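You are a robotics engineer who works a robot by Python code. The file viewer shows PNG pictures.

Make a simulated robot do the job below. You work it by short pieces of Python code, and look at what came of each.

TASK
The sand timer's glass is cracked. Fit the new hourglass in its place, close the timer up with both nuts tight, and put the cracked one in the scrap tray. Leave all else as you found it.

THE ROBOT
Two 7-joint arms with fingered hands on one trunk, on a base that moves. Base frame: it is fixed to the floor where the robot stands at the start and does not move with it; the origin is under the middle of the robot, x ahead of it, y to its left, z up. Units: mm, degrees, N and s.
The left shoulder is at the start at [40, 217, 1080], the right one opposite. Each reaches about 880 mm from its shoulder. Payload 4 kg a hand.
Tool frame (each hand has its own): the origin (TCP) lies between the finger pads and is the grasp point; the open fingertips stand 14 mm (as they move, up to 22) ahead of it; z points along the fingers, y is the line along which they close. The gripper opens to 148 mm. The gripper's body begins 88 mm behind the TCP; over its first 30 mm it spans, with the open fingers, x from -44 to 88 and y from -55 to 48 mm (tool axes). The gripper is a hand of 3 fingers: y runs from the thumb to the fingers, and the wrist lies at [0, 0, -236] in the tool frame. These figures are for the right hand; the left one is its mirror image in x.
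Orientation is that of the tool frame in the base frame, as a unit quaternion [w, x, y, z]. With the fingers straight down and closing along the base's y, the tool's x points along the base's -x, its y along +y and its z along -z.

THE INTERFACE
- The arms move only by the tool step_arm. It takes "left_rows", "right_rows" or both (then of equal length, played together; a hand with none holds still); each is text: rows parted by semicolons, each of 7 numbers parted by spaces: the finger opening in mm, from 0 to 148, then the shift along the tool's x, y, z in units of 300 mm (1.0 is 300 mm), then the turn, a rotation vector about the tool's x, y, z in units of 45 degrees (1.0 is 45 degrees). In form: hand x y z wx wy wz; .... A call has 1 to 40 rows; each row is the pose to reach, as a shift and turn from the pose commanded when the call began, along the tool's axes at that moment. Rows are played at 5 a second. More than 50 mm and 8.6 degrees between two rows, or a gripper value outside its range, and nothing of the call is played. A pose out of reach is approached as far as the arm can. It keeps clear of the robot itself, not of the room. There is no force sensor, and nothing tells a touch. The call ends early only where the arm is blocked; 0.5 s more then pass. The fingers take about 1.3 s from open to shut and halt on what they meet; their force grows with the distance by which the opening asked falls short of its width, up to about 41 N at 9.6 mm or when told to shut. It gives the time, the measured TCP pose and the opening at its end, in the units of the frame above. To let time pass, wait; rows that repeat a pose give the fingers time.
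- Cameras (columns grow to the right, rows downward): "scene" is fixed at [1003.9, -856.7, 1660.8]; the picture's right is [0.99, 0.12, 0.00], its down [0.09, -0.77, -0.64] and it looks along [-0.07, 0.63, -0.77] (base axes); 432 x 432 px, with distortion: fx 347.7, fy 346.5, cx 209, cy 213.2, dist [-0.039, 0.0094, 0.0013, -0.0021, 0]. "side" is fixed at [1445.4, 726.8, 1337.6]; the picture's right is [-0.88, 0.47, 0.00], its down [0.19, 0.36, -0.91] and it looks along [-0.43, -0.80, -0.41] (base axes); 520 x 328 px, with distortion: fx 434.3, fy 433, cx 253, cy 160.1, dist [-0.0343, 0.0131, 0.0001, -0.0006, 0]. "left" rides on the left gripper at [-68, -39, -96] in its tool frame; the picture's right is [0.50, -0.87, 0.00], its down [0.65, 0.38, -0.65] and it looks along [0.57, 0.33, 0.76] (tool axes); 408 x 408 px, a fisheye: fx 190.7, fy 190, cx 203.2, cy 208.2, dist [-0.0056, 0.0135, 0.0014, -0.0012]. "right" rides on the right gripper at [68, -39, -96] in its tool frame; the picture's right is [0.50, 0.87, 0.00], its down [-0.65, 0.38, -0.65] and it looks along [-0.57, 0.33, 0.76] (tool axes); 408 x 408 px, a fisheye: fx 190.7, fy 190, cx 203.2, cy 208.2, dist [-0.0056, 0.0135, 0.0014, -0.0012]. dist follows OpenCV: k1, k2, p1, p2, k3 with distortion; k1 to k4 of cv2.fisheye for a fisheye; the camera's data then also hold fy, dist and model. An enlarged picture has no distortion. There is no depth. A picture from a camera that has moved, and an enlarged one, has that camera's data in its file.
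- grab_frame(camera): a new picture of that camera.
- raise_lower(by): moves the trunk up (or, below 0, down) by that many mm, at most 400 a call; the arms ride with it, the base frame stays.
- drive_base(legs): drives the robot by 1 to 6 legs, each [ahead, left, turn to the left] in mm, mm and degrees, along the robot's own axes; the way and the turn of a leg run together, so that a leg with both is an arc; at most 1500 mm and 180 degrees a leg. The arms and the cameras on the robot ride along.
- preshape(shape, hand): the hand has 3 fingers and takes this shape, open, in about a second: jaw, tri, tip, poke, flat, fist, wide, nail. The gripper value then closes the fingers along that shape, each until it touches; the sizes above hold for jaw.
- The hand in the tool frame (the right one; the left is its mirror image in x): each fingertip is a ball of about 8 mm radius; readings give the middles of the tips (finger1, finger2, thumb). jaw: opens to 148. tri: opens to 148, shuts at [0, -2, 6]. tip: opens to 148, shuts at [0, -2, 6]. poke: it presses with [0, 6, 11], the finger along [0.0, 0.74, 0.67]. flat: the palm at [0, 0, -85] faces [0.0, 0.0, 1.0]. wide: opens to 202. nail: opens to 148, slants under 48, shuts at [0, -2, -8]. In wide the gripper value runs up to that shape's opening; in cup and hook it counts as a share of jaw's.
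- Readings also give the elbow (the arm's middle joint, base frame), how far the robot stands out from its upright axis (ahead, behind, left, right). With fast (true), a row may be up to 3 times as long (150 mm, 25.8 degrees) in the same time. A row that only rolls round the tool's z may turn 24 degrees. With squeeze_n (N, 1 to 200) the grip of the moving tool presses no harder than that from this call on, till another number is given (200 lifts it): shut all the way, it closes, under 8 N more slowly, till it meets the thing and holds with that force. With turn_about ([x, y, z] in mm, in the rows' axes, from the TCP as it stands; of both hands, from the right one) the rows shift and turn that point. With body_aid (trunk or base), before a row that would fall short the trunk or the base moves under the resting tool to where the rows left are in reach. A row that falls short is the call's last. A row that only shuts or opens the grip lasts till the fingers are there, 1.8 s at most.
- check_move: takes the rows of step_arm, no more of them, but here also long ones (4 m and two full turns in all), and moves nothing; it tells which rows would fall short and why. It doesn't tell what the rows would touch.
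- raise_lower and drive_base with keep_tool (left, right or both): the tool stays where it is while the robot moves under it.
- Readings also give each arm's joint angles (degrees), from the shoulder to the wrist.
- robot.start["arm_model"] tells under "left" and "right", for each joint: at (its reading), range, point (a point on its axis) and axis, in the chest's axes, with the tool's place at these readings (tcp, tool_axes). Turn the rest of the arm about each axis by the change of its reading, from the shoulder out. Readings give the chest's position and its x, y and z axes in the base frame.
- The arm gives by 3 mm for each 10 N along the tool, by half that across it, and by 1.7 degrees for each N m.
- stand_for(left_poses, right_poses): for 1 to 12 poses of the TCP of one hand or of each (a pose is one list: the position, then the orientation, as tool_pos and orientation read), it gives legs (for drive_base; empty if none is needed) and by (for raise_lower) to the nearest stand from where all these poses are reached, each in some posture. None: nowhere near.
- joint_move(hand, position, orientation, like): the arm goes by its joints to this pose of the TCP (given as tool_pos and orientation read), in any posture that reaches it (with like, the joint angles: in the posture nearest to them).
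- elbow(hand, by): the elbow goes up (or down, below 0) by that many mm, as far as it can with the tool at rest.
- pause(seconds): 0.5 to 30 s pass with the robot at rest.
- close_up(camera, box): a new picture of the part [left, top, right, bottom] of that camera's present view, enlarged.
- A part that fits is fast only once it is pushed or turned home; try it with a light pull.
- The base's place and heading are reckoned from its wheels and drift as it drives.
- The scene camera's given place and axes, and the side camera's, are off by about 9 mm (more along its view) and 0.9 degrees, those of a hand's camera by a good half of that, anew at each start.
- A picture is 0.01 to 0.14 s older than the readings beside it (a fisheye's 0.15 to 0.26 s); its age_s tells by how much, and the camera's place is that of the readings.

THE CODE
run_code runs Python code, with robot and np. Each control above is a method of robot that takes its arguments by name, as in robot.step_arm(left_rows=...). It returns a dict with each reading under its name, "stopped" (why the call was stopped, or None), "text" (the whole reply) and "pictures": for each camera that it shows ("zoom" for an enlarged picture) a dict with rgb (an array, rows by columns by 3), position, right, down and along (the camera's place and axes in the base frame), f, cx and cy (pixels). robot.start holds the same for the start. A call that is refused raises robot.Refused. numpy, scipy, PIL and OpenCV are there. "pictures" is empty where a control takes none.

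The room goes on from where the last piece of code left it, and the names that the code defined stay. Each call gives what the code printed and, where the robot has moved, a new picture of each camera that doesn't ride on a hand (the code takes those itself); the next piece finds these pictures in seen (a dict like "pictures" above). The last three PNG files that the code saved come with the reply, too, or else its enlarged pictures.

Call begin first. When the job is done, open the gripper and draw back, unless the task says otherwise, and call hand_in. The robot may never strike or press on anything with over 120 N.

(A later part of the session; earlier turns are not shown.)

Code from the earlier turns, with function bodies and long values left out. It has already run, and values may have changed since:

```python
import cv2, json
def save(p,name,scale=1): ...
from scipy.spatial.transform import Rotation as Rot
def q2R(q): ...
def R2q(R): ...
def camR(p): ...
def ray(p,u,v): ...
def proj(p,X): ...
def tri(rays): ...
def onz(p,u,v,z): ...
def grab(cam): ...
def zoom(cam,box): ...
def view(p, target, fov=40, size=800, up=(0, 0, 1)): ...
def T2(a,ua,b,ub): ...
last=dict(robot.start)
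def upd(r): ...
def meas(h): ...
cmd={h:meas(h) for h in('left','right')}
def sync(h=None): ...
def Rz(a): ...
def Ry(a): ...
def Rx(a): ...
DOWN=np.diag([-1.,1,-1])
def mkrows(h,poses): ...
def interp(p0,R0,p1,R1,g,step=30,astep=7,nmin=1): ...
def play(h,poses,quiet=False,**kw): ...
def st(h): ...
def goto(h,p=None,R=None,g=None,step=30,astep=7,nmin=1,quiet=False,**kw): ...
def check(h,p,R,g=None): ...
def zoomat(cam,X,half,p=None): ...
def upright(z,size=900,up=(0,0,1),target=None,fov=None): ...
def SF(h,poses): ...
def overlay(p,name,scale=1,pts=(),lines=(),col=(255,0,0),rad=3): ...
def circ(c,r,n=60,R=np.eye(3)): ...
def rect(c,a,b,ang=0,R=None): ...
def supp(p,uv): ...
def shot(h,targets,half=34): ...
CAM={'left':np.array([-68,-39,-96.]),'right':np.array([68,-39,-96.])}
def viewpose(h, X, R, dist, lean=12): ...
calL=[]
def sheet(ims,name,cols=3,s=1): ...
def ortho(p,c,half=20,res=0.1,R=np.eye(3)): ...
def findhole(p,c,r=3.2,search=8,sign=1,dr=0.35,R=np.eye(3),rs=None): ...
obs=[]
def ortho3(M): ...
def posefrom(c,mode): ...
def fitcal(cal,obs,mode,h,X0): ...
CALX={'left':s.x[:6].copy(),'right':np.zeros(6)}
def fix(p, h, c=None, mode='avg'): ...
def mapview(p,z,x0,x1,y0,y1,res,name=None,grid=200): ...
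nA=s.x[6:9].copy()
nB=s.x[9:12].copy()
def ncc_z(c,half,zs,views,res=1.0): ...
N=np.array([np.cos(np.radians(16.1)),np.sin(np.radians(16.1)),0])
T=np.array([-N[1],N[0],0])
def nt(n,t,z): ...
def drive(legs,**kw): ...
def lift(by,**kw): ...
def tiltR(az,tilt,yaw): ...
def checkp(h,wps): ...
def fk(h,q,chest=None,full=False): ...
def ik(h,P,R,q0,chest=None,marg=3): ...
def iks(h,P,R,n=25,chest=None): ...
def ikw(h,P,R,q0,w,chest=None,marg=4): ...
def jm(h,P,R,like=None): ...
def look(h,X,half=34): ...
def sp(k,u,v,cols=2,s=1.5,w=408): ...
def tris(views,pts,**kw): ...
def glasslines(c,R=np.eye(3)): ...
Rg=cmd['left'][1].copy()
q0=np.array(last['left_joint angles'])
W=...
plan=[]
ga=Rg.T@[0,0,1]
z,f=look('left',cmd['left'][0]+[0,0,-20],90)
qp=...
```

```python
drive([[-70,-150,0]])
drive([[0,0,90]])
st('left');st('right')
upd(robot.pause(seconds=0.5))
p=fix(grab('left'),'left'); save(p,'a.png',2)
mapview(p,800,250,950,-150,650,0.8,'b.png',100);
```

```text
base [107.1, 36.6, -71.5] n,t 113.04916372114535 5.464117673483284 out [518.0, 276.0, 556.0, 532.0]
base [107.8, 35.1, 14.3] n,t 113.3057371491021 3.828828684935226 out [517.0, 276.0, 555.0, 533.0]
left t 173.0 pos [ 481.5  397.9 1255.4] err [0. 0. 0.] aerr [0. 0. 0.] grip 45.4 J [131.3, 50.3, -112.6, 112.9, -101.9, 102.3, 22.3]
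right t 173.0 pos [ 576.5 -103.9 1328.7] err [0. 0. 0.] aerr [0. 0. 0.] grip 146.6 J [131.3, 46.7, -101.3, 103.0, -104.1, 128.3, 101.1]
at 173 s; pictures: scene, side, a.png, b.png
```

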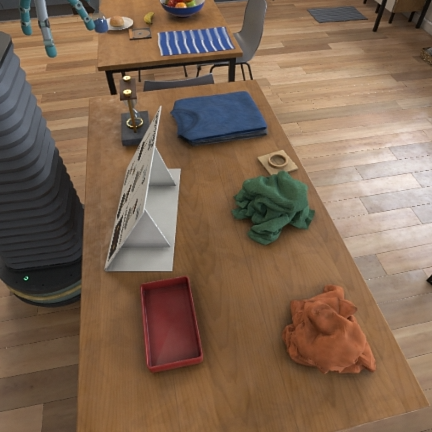

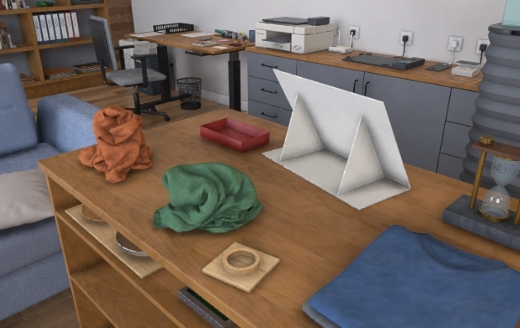

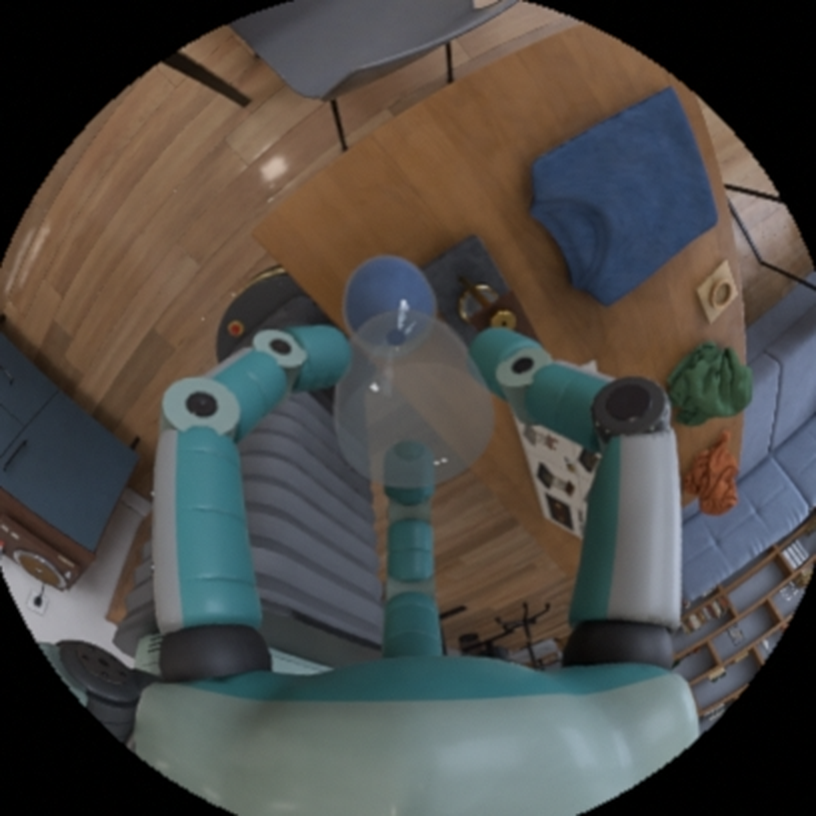

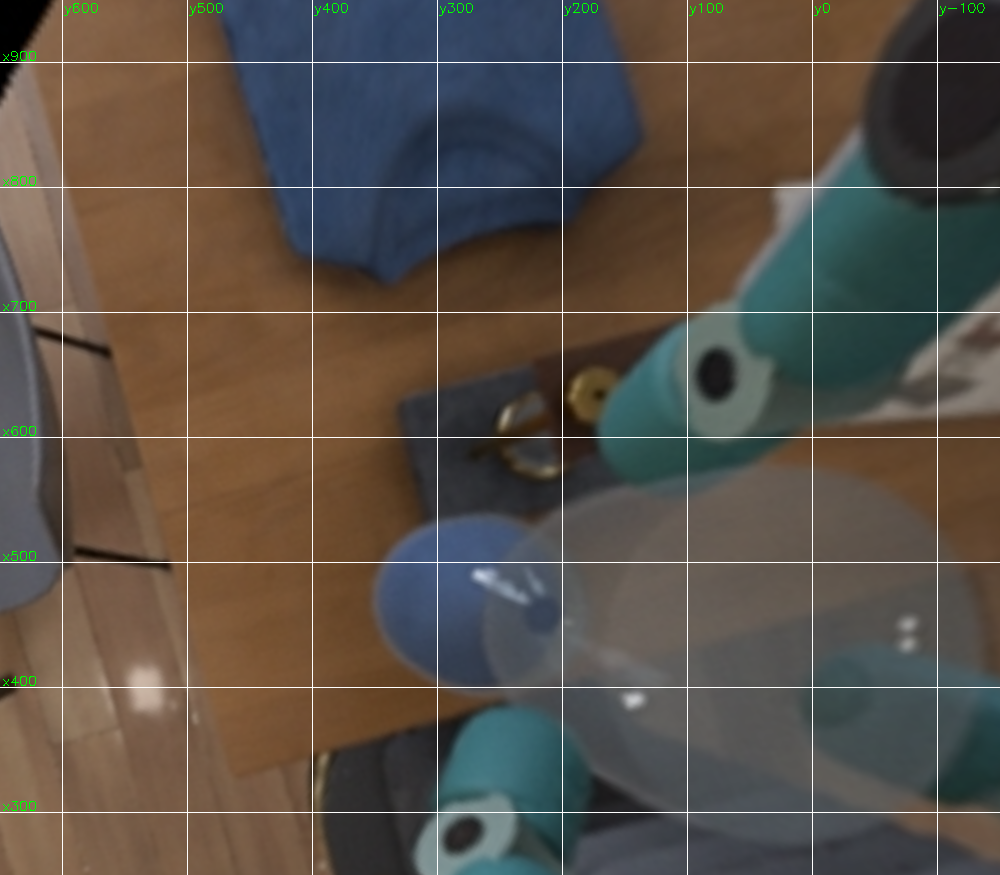

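```python
lift(-140)
Rn=Rz(5)@Rg
PN=nt(690,265,0)
print(PN)
goto('left',[PN[0]-40,PN[1],1100],Rn,step=20)
goto('left',[PN[0],PN[1],965],Rn,step=15)
upd(robot.pause(seconds=0.5))
p=fix(grab('left'),'left'); save(p,'a.png',2)
def lookR(target,campos,roll=0):
    # right-hand pose: camera at campos, target in the free upper part of the picture; camera on top of the hand for roll=0
    h='right'; s=np.sign(CAM[h][0]); inward=np.array([-s*0.866,0.5,0]); lean=8
    dT=np.array([0,0,1.])*np.cos(np.radians(lean))+inward*np.sin(np.radians(lean))
    uT=-inward-dT*(-inward@dT); uT/=np.linalg.norm(uT)
    d=np.array(target,float)-campos; d/=np.linalg.norm(d); u=np.array([0,0,1.])-d*d[2]; u/=np.linalg.norm(u)
    u=Rot.from_rotvec(d*np.radians(roll)).apply(u)
    R=np.stack([d,u,np.cross(d,u)],1)@np.stack([dT,uT,np.cross(dT,uT)],1).T
    return np.array(campos)-R@CAM[h],R
for roll in (0,60,120,180,-120,-60):
    P,R_=lookR(nA,nt(450,-130,1060),roll)
    q,e=ik('right',P,R_,np.array(last['right_joint angles'])); print(roll,P.round(),q.round(),round(e,1),fk('right',q,full=True)[2][3].round())
```

```text
chest [113.2, 35.6, 1177.5]
[589.449 445.954   0.   ]
left t 178.5 pos [ 549.2  449.1 1100.1] err [-0.249  3.146  0.1  ] aerr [ 0.023  0.041 -0.098] grip 45.4 J [125.4, 46.7, -115.0, 95.6, -103.9, 100.3, 13.6]
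left t 181.0 pos [591.  447.5 964.4] err [ 1.551  1.546 -0.6  ] aerr [ 0.023  0.041 -0.098] grip 45.4 J [107.7, 44.1, -114.1, 92.6, -109.3, 85.2, 22.2]
0 [521.  72. 974.] [  85.   40. -144.  141.   96.   91.   32.] 13.8 [ 535. -307. 1130.]
60 [ 480.  111. 1006.] [ -18.  -20.   -5.  141. -154.   64.  -71.] 56.6 [ 94. -61. 844.]
120 [ 488.  122. 1068.] [  73.   39.  -69.  141. -161.   78.   97.] 92.2 [ 535. -295. 1102.]
180 [ 538.   95. 1100.] [  91.   51.  -85.  141. -153.   57.  169.] 45.8 [ 510. -361. 1184.]
-120 [ 578.   57. 1068.] [  28.   31.  -11.  141. -149.   87.  165.] 6.8 [ 413. -298.  911.]
-60 [ 570.   45. 1005.] [  69.   64. -100.  139.  -20.  -37.  168.] 0.0 [ 445. -429. 1108.]
at 182 s; pictures: scene, side, a.png
```

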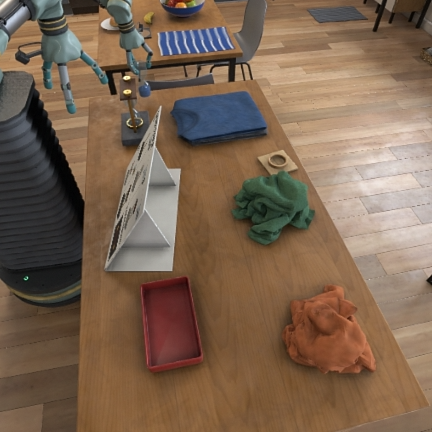

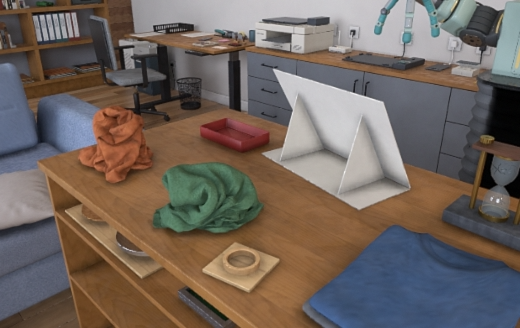

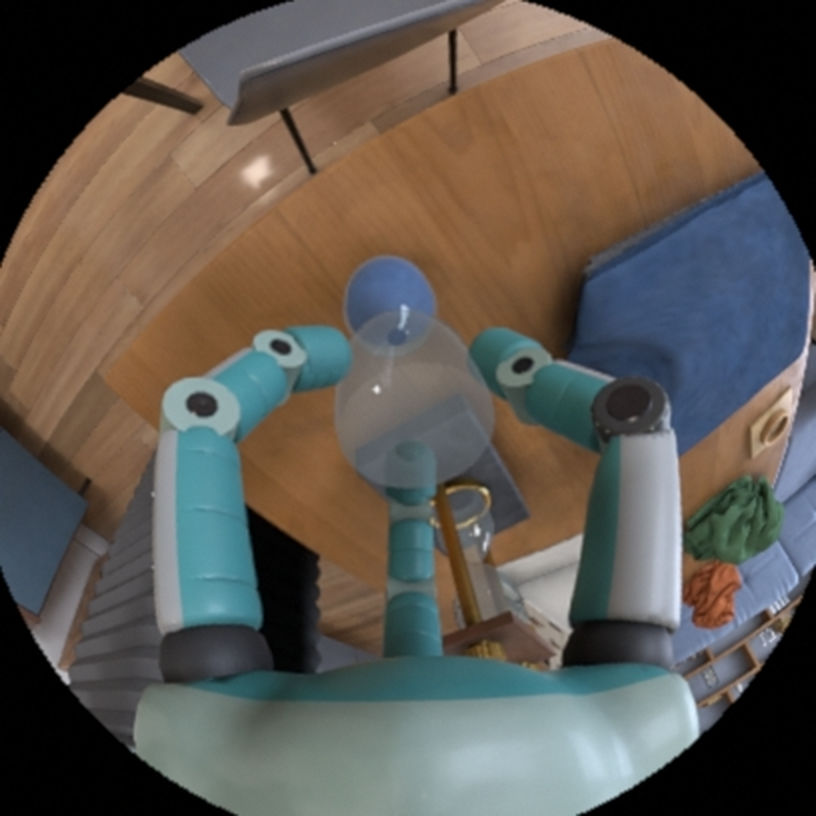

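```python
Xg=nt(760,310,800)
tv=[look('left',Xg,60)]
goto('left',[PN[0]+50,PN[1]+10,965],Rn,step=15,quiet=True); tv.append(look('left',Xg,60))
goto('left',[PN[0]-60,PN[1]-10,965],Rn,step=15,quiet=True); tv.append(look('left',Xg,60))
goto('left',[PN[0],PN[1],945],Rn,step=15,quiet=True); tv.append(look('left',Xg,60))
def ncc2(c,half,zs,views,res=0.4):
    out=[]
    for z in zs:
        ims=[ortho(v,[c[0],c[1],z],half,res)[0].astype(float).mean(2) for v in views]
        ims=[cv2.GaussianBlur(i,(0,0),2)-cv2.GaussianBlur(i,(0,0),12) for i in ims]; ims=[i/np.linalg.norm(i) for i in ims]
        m=np.sum(ims,0); out.append((np.sum(m*m)-len(ims))/(len(ims)*(len(ims)-1)))
    out=np.array(out); return zs[out.argmax()],out.max()
print(ncc2(Xg,28,np.arange(785,815,.5),[t[0] for t in tv]))
sheet([t[0] for t in tv]+[ortho(t[0],Xg,40,0.2)[0] for t in tv],'a.png',cols=4)
```

```text
(np.float64(798.0), np.float64(0.9603684259182547))
at 188 s; pictures: scene, side, a.png
```

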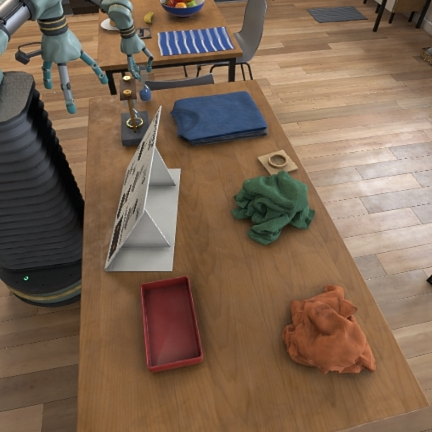

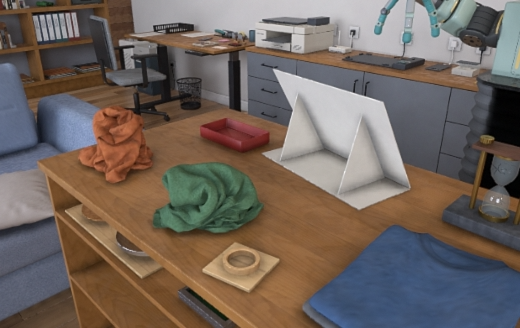

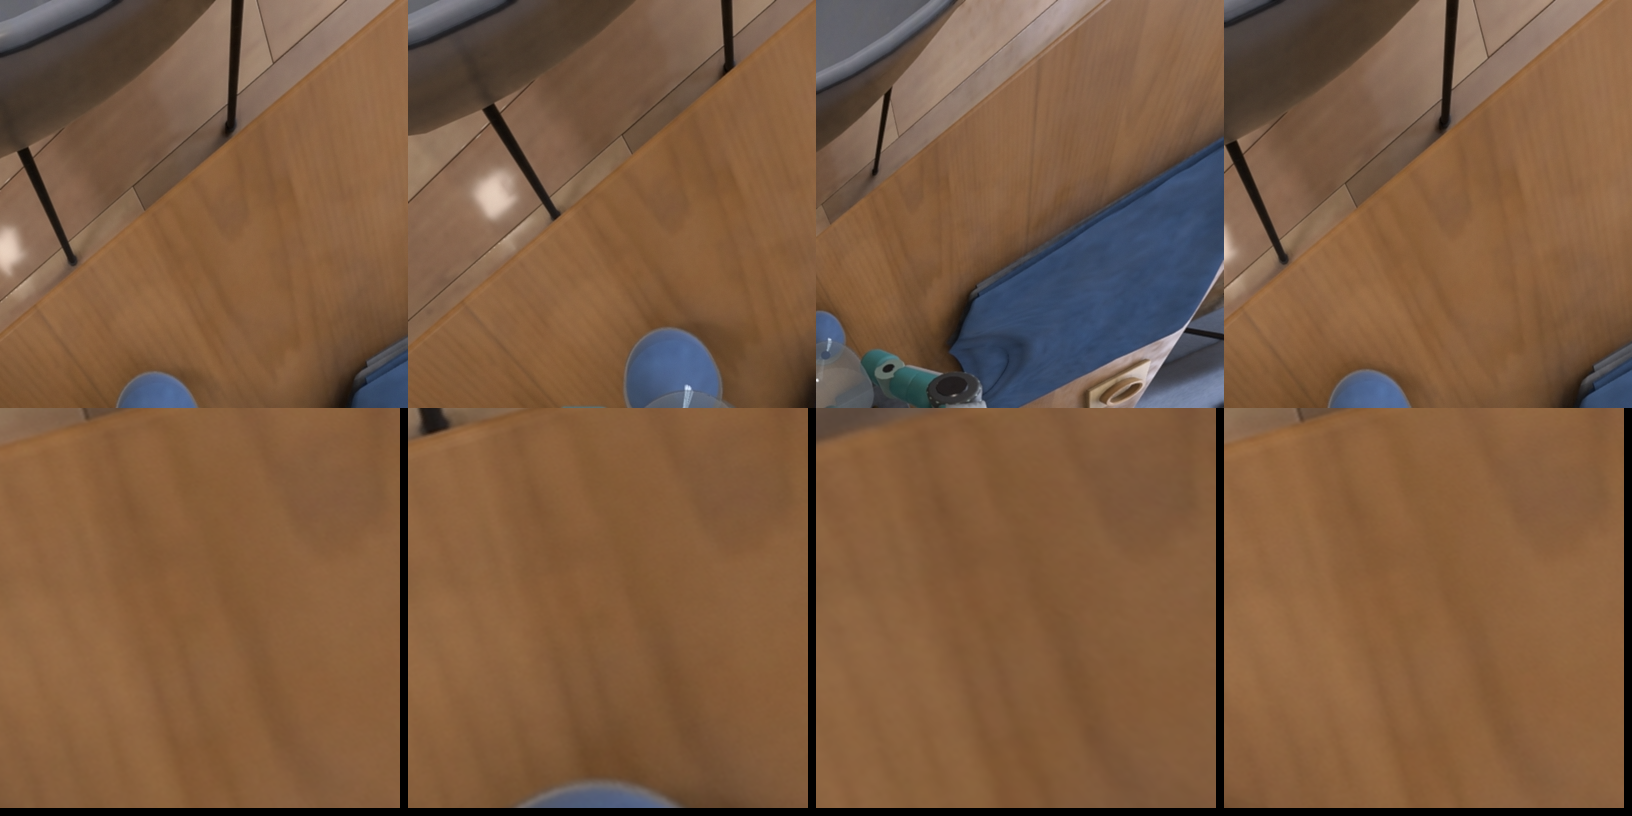

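```python
def shift(a,b,box):
    x0,y0,x1,y1=box
    A=cv2.GaussianBlur(a['rgb'].astype(np.float32).mean(2),(0,0),1.2); B=cv2.GaussianBlur(b['rgb'].astype(np.float32).mean(2),(0,0),1.2)
    W=np.array([[1,0,x0],[0,1,y0]],np.float32)
    try:
        cc,W=cv2.findTransformECC(A[y0:y1,x0:x1],B,W,cv2.MOTION_TRANSLATION,(3,100,1e-6),None,1)
    except Exception as e: return None
    return np.array([W[0,2]-x0,W[1,2]-y0,cc])
BX=[155,110,245,200]
upd(robot.pause(seconds=0.5)); ref=zoom('left',BX); save(ref,'a.png',2); seq=[ref]; refs=zoom('scene',[120,55,180,115])
for zt in (940,936,933,930):
    goto('left',[PN[0],PN[1],zt],Rn,step=3,quiet=True); upd(robot.pause(seconds=0.5))
    zz=zoom('left',BX); print(zt,last['left_tool_pos'],'glass',shift(ref,zz,[110,85,250,200]),'neck',shift(ref,zz,[170,230,230,290]),'table',shift(seq[-1],zz,[300,10,400,200])); seq.append(zz)
sheet(seq,'a.png',cols=3); save(zoom('scene',[120,55,180,115]),'b.png',2)
```

```text
940 [589.7, 446.7, 940.0] glass [0.916 1.196 0.998] neck [1.044 0.783 0.999] table [5.676 3.707 0.991]
936 [589.6, 445.9, 936.6] glass [0.904 1.313 0.995] neck [1.039 0.812 0.999] table [1.391 0.527 0.993]
933 [587.9, 446.6, 934.2] glass [0.49  0.561 0.992] neck [0.57  0.346 1.   ] table [5.089 2.141 0.991]
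930 [589.4, 446.2, 932.9] glass [-1.942  2.492  0.991] neck [-0.601  1.614  0.998] table [-2.231  1.775  0.997]
at 194 s; pictures: scene, side, a.png, b.png
```

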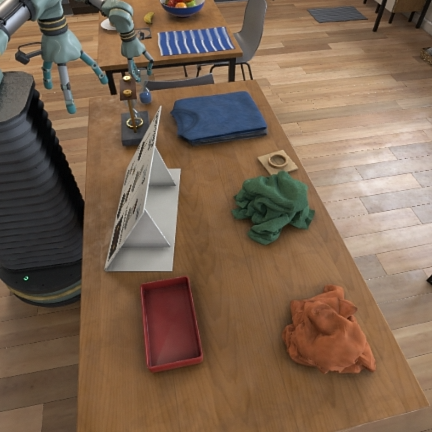

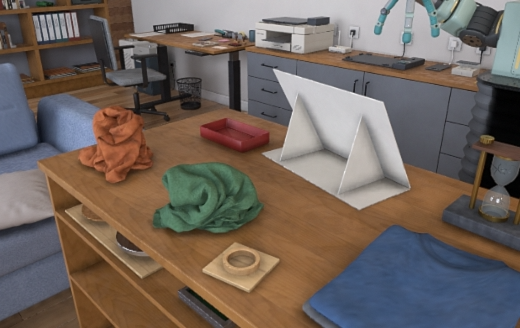

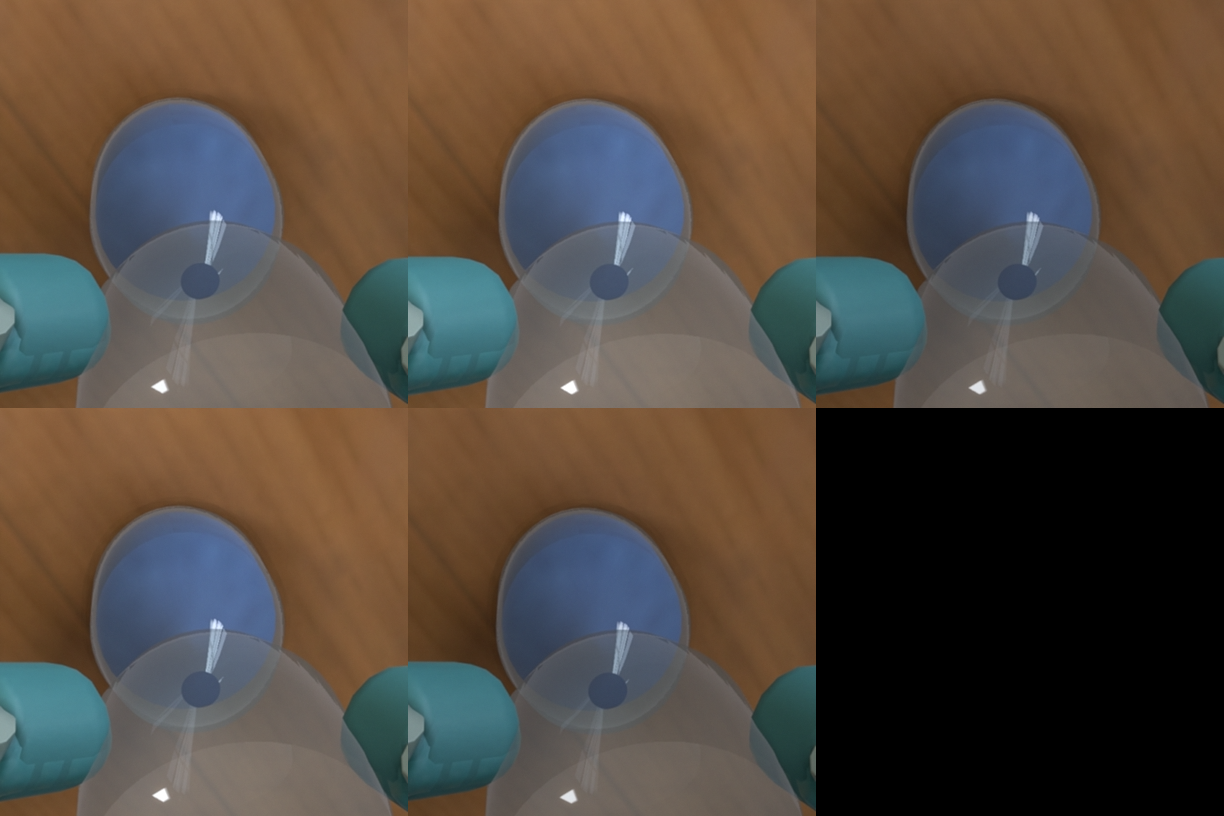

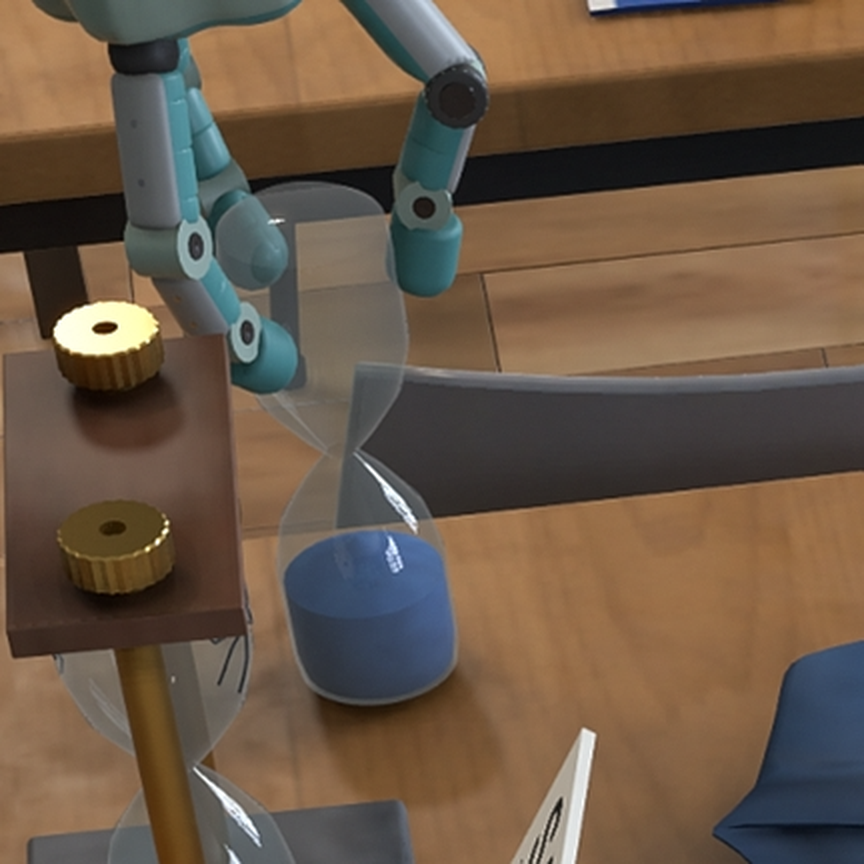

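```python
goto('left',[PN[0],PN[1],932.5],Rn,step=3,quiet=True)
P,R_=cmd['left']
play('left',[(P,R_,g) for g in (46,50,54,60,68,80,95,95)])
z,f=look('left',P+[0,0,-20],90); overlay(z,'a.png',2,lines=glasslines([PN[0]+1,PN[1],877]))
goto('left',[PN[0],PN[1],1010],Rn,step=10)
goto('left',[PN[0],PN[1]-30,1090],Rz(60)@DOWN,g=148)
save(zoom('scene',[120,55,180,115]),'b.png',2)
```

```text
left t 197.9 pos [588.3 446.2 932.2] err [-1.149  0.246 -0.3  ] aerr [-0.052 -0.057 -0.015] grip 94.2 J [104.4, 44.1, -114.8, 93.0, -110.5, 81.5, 24.8]
left t 200.6 pos [ 588.   446.8 1010.5] err [-1.449  0.846  0.5  ] aerr [-0.143  0.013 -0.02 ] grip 94.2 J [112.9, 43.9, -113.9, 91.8, -107.0, 90.1, 18.6]
left t 202.6 pos [ 587.8  417.1 1089.1] err [-1.649  1.146 -0.9  ] aerr [-0.157  0.042  0.001] grip 147.3 J [121.9, 34.2, -118.7, 78.8, -95.6, 104.4, -40.0]
at 203 s; pictures: scene, side, a.png, b.png
```

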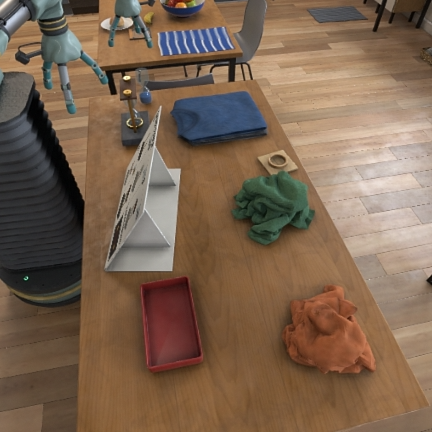

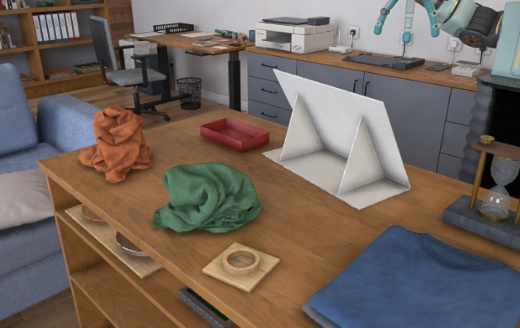

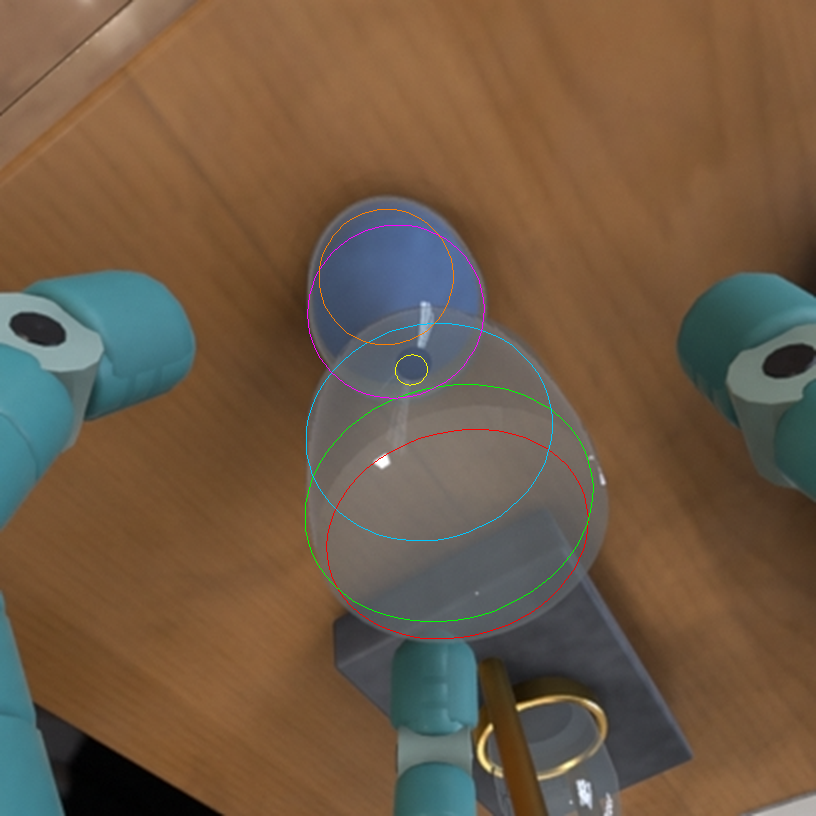

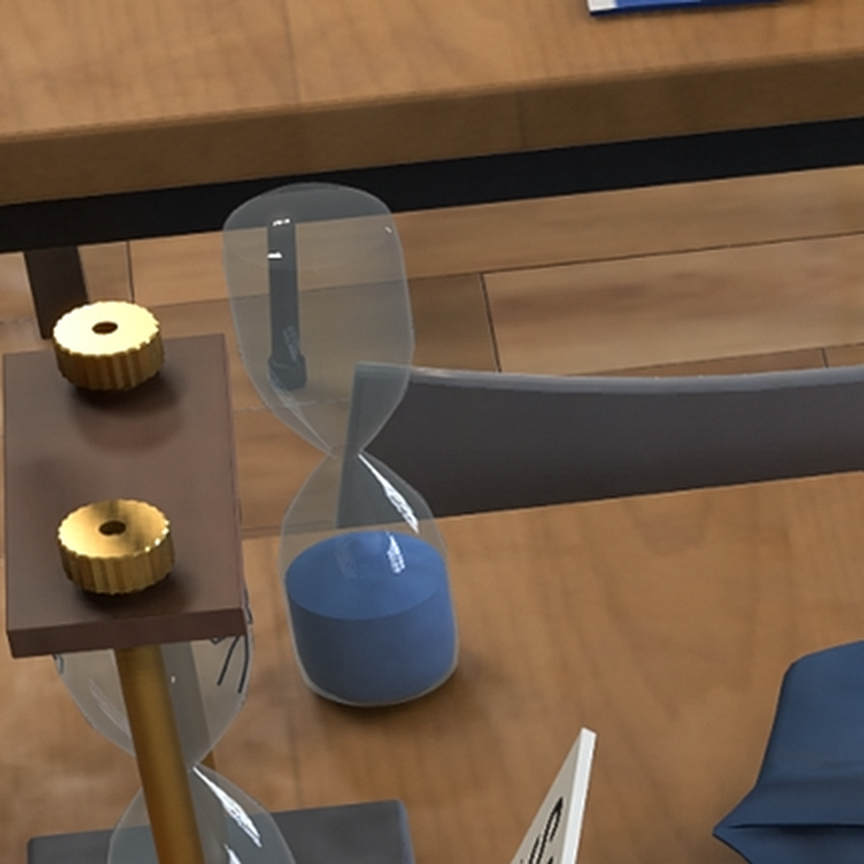

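```python
goto('left',[585,280,1080],Rz(60)@DOWN)
c=shot('left',[nA,nB]); est=[]
for j,X0 in enumerate([nA,nB]):
    X,rr,sc,im=findhole(fix(c['z'][j],'left',c),X0,search=14,rs=[3.2,3.3,3.4]); est.append(X); print(X,sc)
assert np.linalg.norm(est[0]-nA)<14 and abs(np.linalg.norm(est[0]-est[1])-96.3)<2
cal2=[c]
for j,yaws in [(1,(-40,50,140,230)),(0,(230,140,50,-40))]:
    for yaw in yaws:
        goto('left',[est[j][0],est[j][1],1036],Rz(cmd_yaw:=yaw)@DOWN if abs(Rot.from_matrix(cmd['left'][1].T@Rz(yaw)@DOWN).magnitude())<3.0 else None,quiet=True)
        cal2.append(shot('left',est)); st('left')
sheet(sum([[c['full']]+c['z'] for c in cal2[1:]],[]),'a.png',cols=6,s=0.7)
```

```text
left t 204.9 pos [ 585.8  282.2 1081.8] err [0.8 2.2 1.8] aerr [-0.099 -0.057  0.001] grip 147.3 J [119.4, 24.5, -111.0, 88.1, -94.2, 100.6, -18.1]
[ 609.274  186.352 1007.135] 0.5871853205427939
[ 585.191  279.847 1007.102] 0.5002149223716846
left t 209.5 pos [ 585.3  281.5 1036.2] err [0.109 1.653 0.2  ] aerr [-0.039 -0.108 -0.133] grip 147.3 J [116.1, 24.9, -113.1, 91.1, -94.9, 94.4, -113.5]
left t 213.1 pos [ 585.   282.  1036.9] err [-0.191  2.153  0.9  ] aerr [ 0.152 -0.055 -0.306] grip 147.3 J [115.1, 25.2, -111.5, 91.2, -96.6, 95.9, -23.7]
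left t 216.8 pos [ 585.5  282.7 1035.3] err [ 0.309  2.853 -0.7  ] aerr [ 0.029 -0.254  0.014] grip 147.3 J [112.6, 25.9, -107.7, 91.2, -100.4, 99.1, 66.1]
left t 220.4 pos [ 584.8  282.7 1035.5] err [-0.391  2.853 -0.5  ] aerr [ 0.159  0.201 -0.049] grip 147.3 J [110.1, 26.6, -103.6, 91.1, -104.5, 103.4, 155.0]
left t 222.3 pos [ 610.4  186.7 1035.3] err [ 1.126  0.348 -0.7  ] aerr [ 0.159  0.201 -0.049] grip 147.3 J [108.2, 13.2, -101.0, 82.9, -104.1, 103.7, 160.6]
left t 226.0 pos [ 610.1  188.8 1036.3] err [0.826 2.448 0.3  ] aerr [ 0.    -0.     0.122] grip 147.3 J [111.0, 12.6, -105.3, 82.8, -99.0, 99.6, 71.2]
left t 229.6 pos [ 610.2  186.  1036.4] err [ 0.926 -0.352  0.4  ] aerr [ 0.256 -0.007 -0.049] grip 147.3 J [112.8, 12.2, -108.0, 83.2, -95.8, 96.8, -18.1]
left t 233.4 pos [ 609.2  187.4 1035.1] err [-0.074  1.048 -0.9  ] aerr [0.078 0.215 0.014] grip 147.3 J [113.7, 11.8, -109.8, 83.0, -93.6, 95.2, -108.2]
at 233 s; pictures: scene, side, a.png
```

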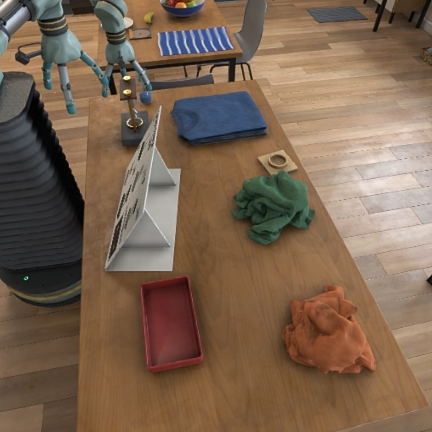

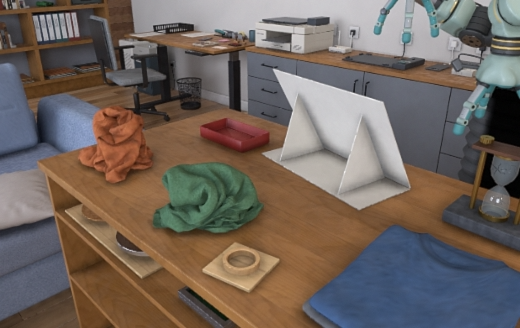

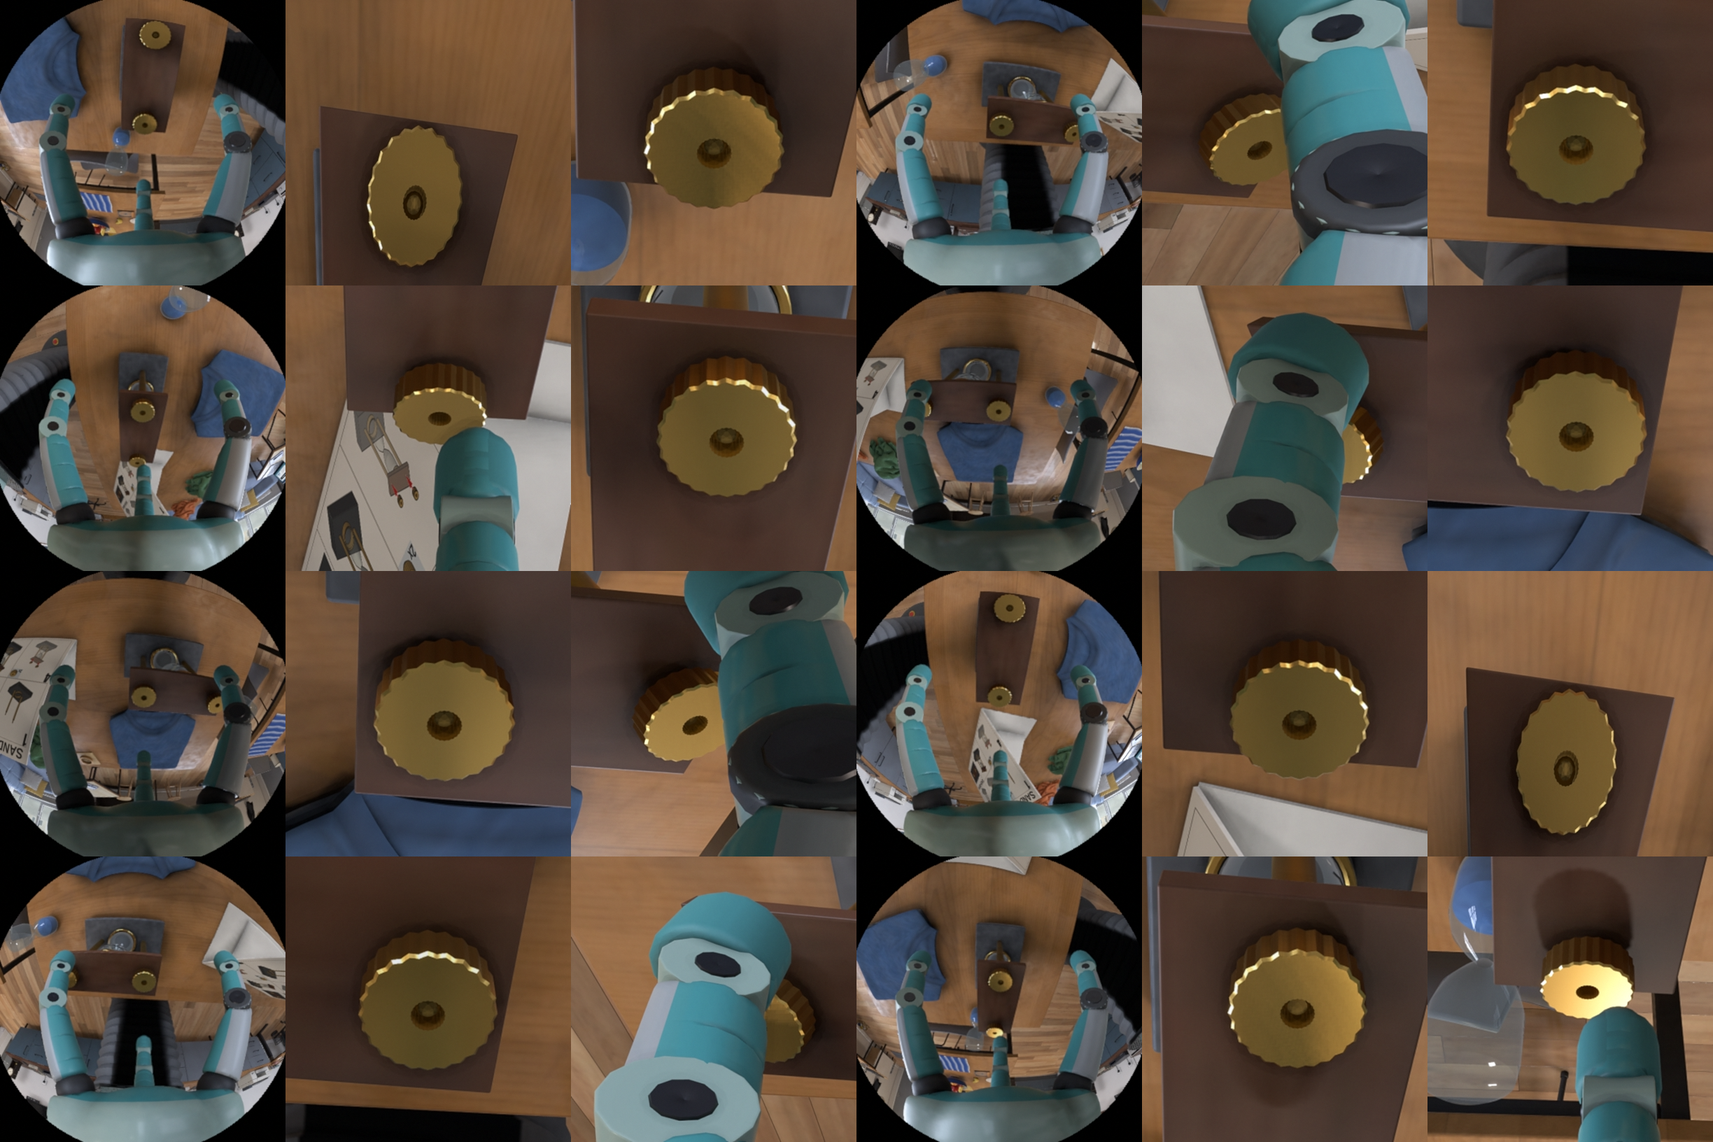

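```python
def detect(c,zi,X0,search=4,r=(3.2,3.3,3.4)):
    z=fix(c['z'][zi],c['h'],c); X,rr,sc,im=findhole(z,X0,search=search,rs=list(r))
    o,d=ray(z,*proj(z,X)[0]); dc=camR(z).T@d
    return dc/np.linalg.norm(dc),X,sc,im
obs2=[];ims=[]
for k,c in enumerate(cal2):
    for j in (0,1):
        if (k,j) in [(4,0),(7,1),(2,0),(5,1)]: continue
        dc,X,sc,im=detect(c,j,est[j]); ims.append(im); obs2.append((k,j,dc)); print(k,j,X,round(sc,2))
sheet(ims,'a.png',cols=7)
for mode in ('cmd','meas','cam','avg'):
    s2,r2=fitcal(cal2,obs2,mode,'left',est)
allc=calL+cal2; allo=obs+[(k+len(calL),j+2,d) for k,j,d in obs2]
for mode in ('cmd','meas','cam','avg'):
    s3,r3=fitcal(allc,allo,mode,'left',[nA,nB]+est)
print(r3[len(obs):])
```

```text
0 0 [ 609.274  186.352 1007.135] 0.59
0 1 [ 585.191  279.847 1007.102] 0.5
1 0 [ 609.674  186.752 1007.135] 0.73
1 1 [ 585.791  280.047 1007.102] 0.4
2 1 [ 585.191  280.747 1007.102] 0.34
3 0 [ 608.874  186.452 1007.135] 0.6
3 1 [ 584.891  280.447 1007.102] 0.42
4 1 [ 584.991  279.747 1007.102] 0.58
5 0 [ 610.074  187.252 1007.135] 0.68
6 0 [ 609.374  186.852 1007.135] 0.48
6 1 [ 585.291  280.447 1007.102] 0.6
7 0 [ 609.174  186.852 1007.135] 0.42
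8 0 [ 609.074  186.552 1007.135] 0.53
8 1 [ 584.991  279.947 1007.102] 1.24
cmd rms 0.547 [  -2.684    0.472   -0.       0.325    0.089    0.142  609.087  185.891 1004.856  584.724  278.052 1004.429]
meas rms 0.57 [  -3.807   -0.177    0.265    0.087   -0.062   -0.119  609.715  186.569 1003.071  584.459  280.611 1002.871]
cam rms 0.746 [  -1.707   -1.282   -1.284    0.361   -0.889    0.437  609.039  187.23  1006.047  585.811  279.701 1005.124]
avg rms 0.365 [  -2.748   -0.731   -0.282    0.227   -0.475    0.16   609.371  186.9   1004.325  585.137  280.158 1003.762]
cmd rms 0.899 [  -2.574    0.997   -4.691    0.391    0.169   -0.082  607.693  192.311 1009.411  581.391  283.993 1009.414  609.199  186.027 1009.564  584.594
  278.023 1009.193]
meas rms 0.715 [  -3.812    0.089   -2.635    0.053    0.023    0.047  606.663  191.11  1006.995  580.506  283.515 1006.921  609.641  186.587 1006.377  584.512
  280.536 1006.135]
cam rms 0.67 [  -1.626   -1.386   -4.237    0.527   -0.958    0.441  606.68   190.53  1007.194  581.827  283.638 1007.26   609.057  187.123 1008.186  585.837
  279.812 1007.262]
avg rms 0.492 [  -2.725   -0.648   -3.399    0.288   -0.466    0.244  606.671  190.828 1007.088  581.166  283.57  1007.083  609.344  186.856 1007.244  585.174
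  280.175 1006.661]
[[-0.069  0.075 -0.04 ]
 [ 0.049  0.402 -0.121]
 [-0.241 -0.033  0.014]
 [-0.438 -0.06   0.063]
 [ 0.141 -0.406  0.009]
 [ 0.433  0.032  0.132]
 [ 0.101 -0.073  0.066]
 [-0.003  0.253  0.051]
 [-0.377 -0.37  -0.307]
 [-0.089 -0.133  0.06 ]
 [-0.224 -0.207 -0.033]
 [-0.004  0.044 -0.007]
 [ 0.346  0.385  0.148]
 [ 0.374  0.091 -0.035]]
at 233 s; pictures: a.png
```

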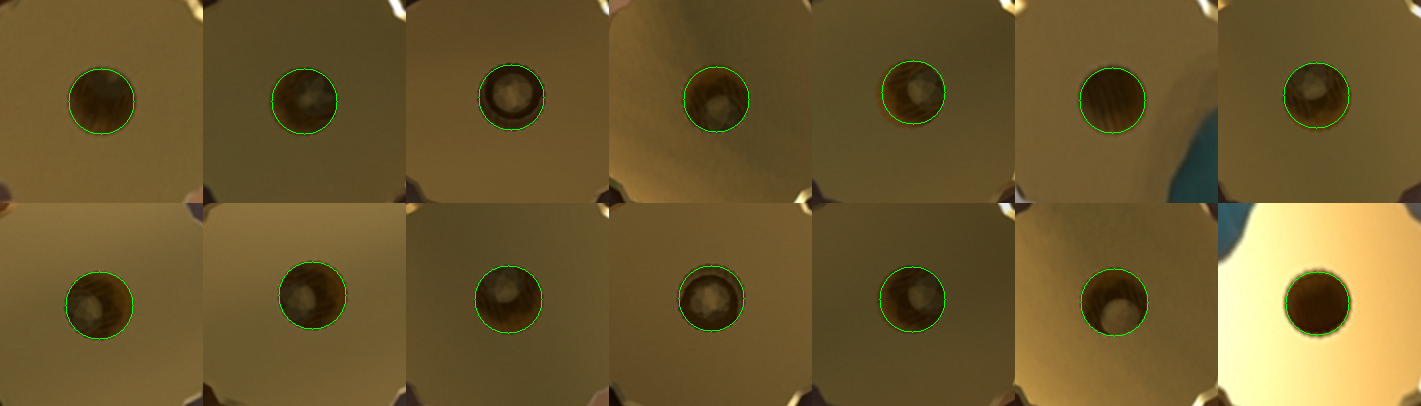

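```python
CALX['left']=s3.x[:6].copy(); nA=s3.x[12:15].copy(); nB=s3.x[15:18].copy(); nA[2]=nB[2]=1007; TC=(nA+nB)/2
TH=np.degrees(np.arctan2(*(nB-nA)[1::-1]))-90; print(nA,nB,TH,N@TC,T@TC)
def lookR(target,campos,roll=180,lean=8,h='right'):
    s=np.sign(CAM[h][0]); inward=np.array([-s*0.866,0.5,0])
    dT=np.array([0,0,1.])*np.cos(np.radians(lean))+inward*np.sin(np.radians(lean))
    uT=-inward-dT*(-inward@dT); uT/=np.linalg.norm(uT)
    d=np.array(target,float)-campos; d/=np.linalg.norm(d); u=np.array([0,0,1.])-d*d[2]; u/=np.linalg.norm(u)
    u=Rot.from_rotvec(d*np.radians(roll)).apply(u)
    R=np.stack([d,u,np.cross(d,u)],1)@np.stack([dT,uT,np.cross(dT,uT)],1).T
    return np.array(campos)-R@CAM[h],R
TIPS=np.array([[71,41,6],[-71,41,6],[0,-82,6.]])
qr=np.array(last['right_joint angles'])
for cp in [(440,-170,1030),(480,-200,1030),(400,-130,1030)]:
  for lean in (30,42):
    for roll in (180,150,210):
        P,R_=lookR(TC,nt(*cp),roll,lean)
        q,e=ik('right',P,R_,qr); tips=TIPS@R_.T+P
        print(cp,lean,roll,q.round(),round(e,1),'elbow',fk('right',q,full=True)[2][3].round(),'tipdist',np.linalg.norm((tips-nA)[:,:2],axis=1).min().round())
```

```text
[ 609.344  186.856 1007.   ] [ 585.174  280.175 1007.   ] 14.520469579169102 638.5915585371966 58.728368650520665
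(440, -170, 1030) 30 180 [ 107.   53. -110.  141. -141.   42.  167.] 25.3 elbow [ 495. -378. 1236.] tipdist 96.0
(440, -170, 1030) 30 150 [ 114.   43. -117.  141. -155.   52.  156.] 66.3 elbow [ 515. -328. 1277.] tipdist 118.0
(440, -170, 1030) 30 210 [  74.   60.  -75.  137. -117.   43.  157.] 0.0 elbow [ 470. -412. 1126.] tipdist 93.0
(440, -170, 1030) 42 180 [ 114.   45. -117.  141. -137.   49.  169.] 10.5 elbow [ 511. -336. 1276.] tipdist 85.0
(440, -170, 1030) 42 150 [ 124.   27. -126.  141. -152.   65.  169.] 49.1 elbow [ 516. -235. 1351.] tipdist 97.0
(440, -170, 1030) 42 210 [  80.   56.  -80.  132. -106.   52.  146.] 0.0 elbow [ 492. -388. 1141.] tipdist 80.0
(480, -200, 1030) 30 180 [  82.   59.  -81.  138. -126.   50.  134.] 0.0 elbow [ 479. -405. 1151.] tipdist 90.0
(480, -200, 1030) 30 150 [  99.   56. -105.  141. -152.   45.  137.] 33.0 elbow [ 491. -390. 1205.] tipdist 111.0
(480, -200, 1030) 30 210 [ 81.  60. -83. 124. -83.  40. 119.] 0.0 elbow [ 474. -411. 1148.] tipdist 90.0
(480, -200, 1030) 42 180 [  86.   53.  -83.  135. -124.   63.  129.] 0.0 elbow [ 503. -376. 1164.] tipdist 79.0
(480, -200, 1030) 42 150 [ 117.   42. -124.  141. -156.   55.  153.] 26.2 elbow [ 512. -324. 1292.] tipdist 90.0
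(480, -200, 1030) 42 210 [ 83.  55. -83. 120. -85.  55. 116.] 0.0 elbow [ 495. -385. 1151.] tipdist 76.0
(400, -130, 1030) 30 180 [ 101.   44.  -96.  141. -141.   64.  169.] 59.7 elbow [ 529. -323. 1227.] tipdist 105.0
(400, -130, 1030) 30 150 [ 116.   12. -107.  141. -156.  102.  169.] 80.6 elbow [ 534. -135. 1327.] tipdist 128.0
(400, -130, 1030) 30 210 [  67.   54.  -66.  141. -132.   56.  169.] 29.4 elbow [ 484. -386. 1094.] tipdist 100.0
(400, -130, 1030) 42 180 [ 101.   37.  -96.  141. -139.   77.  169.] 37.0 elbow [ 544. -285. 1233.] tipdist 94.0
(400, -130, 1030) 42 150 [ 114.   11. -109.  141. -154.  106.  169.] 52.8 elbow [ 537. -124. 1316.] tipdist 107.0
(400, -130, 1030) 42 210 [  73.   50.  -72.  141. -129.   64.  169.] 10.1 elbow [ 505. -362. 1112.] tipdist 88.0
at 233 s; pictures: none, as the robot has not moved
```

```python
PR,RR=lookR(TC,nt(465,-260,1025),190,28)
q,e=ik('right',PR,RR,qr); tips=TIPS@RR.T+PR; print(PR,q.round(),e,[(N@t,T@t,t[2]) for t in tips.round()])
checkp('right',[([480,-150,1130],Rz(20)@Ry(-25)@DOWN),(PR,RR)])
goto('right',[480,-150,1130],Rz(20)@Ry(-25)@DOWN)
goto('right',PR,RR)
goto('left',[nA[0],nA[1],1036],Rz(-40)@DOWN,g=50)
zr,fr=look('right',TC,34)
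sheet([fr,upright(zr,408)],'a.png',cols=2,s=2)
```

```text
[ 549.655   -2.108 1042.69 ] [ 92.  72. -95. 132. -84.  33. 104.] 0.00022534806384611725 [(np.float64(452.52698160822683), np.float64(-130.61520170541996), np.float64(1017.0)), (np.float64(560.9355769635413), np.float64(-119.23203636849874), np.float64(1109.0)), (np.float64(575.2796568221412), np.float64(-199.3522421408887), np.float64(993.0))]
6 right hand would fall short: row 2, 3, 4 (row 2: joint 4 at its end (1 is at the shoulder); short by 11.0 mm and 2.0 degrees; another posture of the arm reaches the last pose; with body_aid the robot looks for a place from which the rows are in reach)
right t 235.9 pos [ 489.2 -143.8 1136.2] err [9.2 6.2 6.2] aerr [-0.855  2.254 -0.392] grip 146.6 J [130.7, 66.2, -87.0, 144.2, -107.3, 114.4, 126.4]
right t 238.2 pos [ 557.     1.8 1044.6] err [7.345 3.908 1.91 ] aerr [-0.693  2.29  -0.701] grip 146.6 J [88.3, 71.3, -89.3, 130.8, -84.9, 37.5, 105.7]
left t 240.8 pos [ 608.7  188.1 1036.6] err [-0.644  1.244  0.6  ] aerr [0.078 0.215 0.014] grip 49.4 J [113.9, 11.8, -109.8, 82.7, -93.5, 95.4, -108.5]
at 241 s; pictures: scene, side, a.png
```

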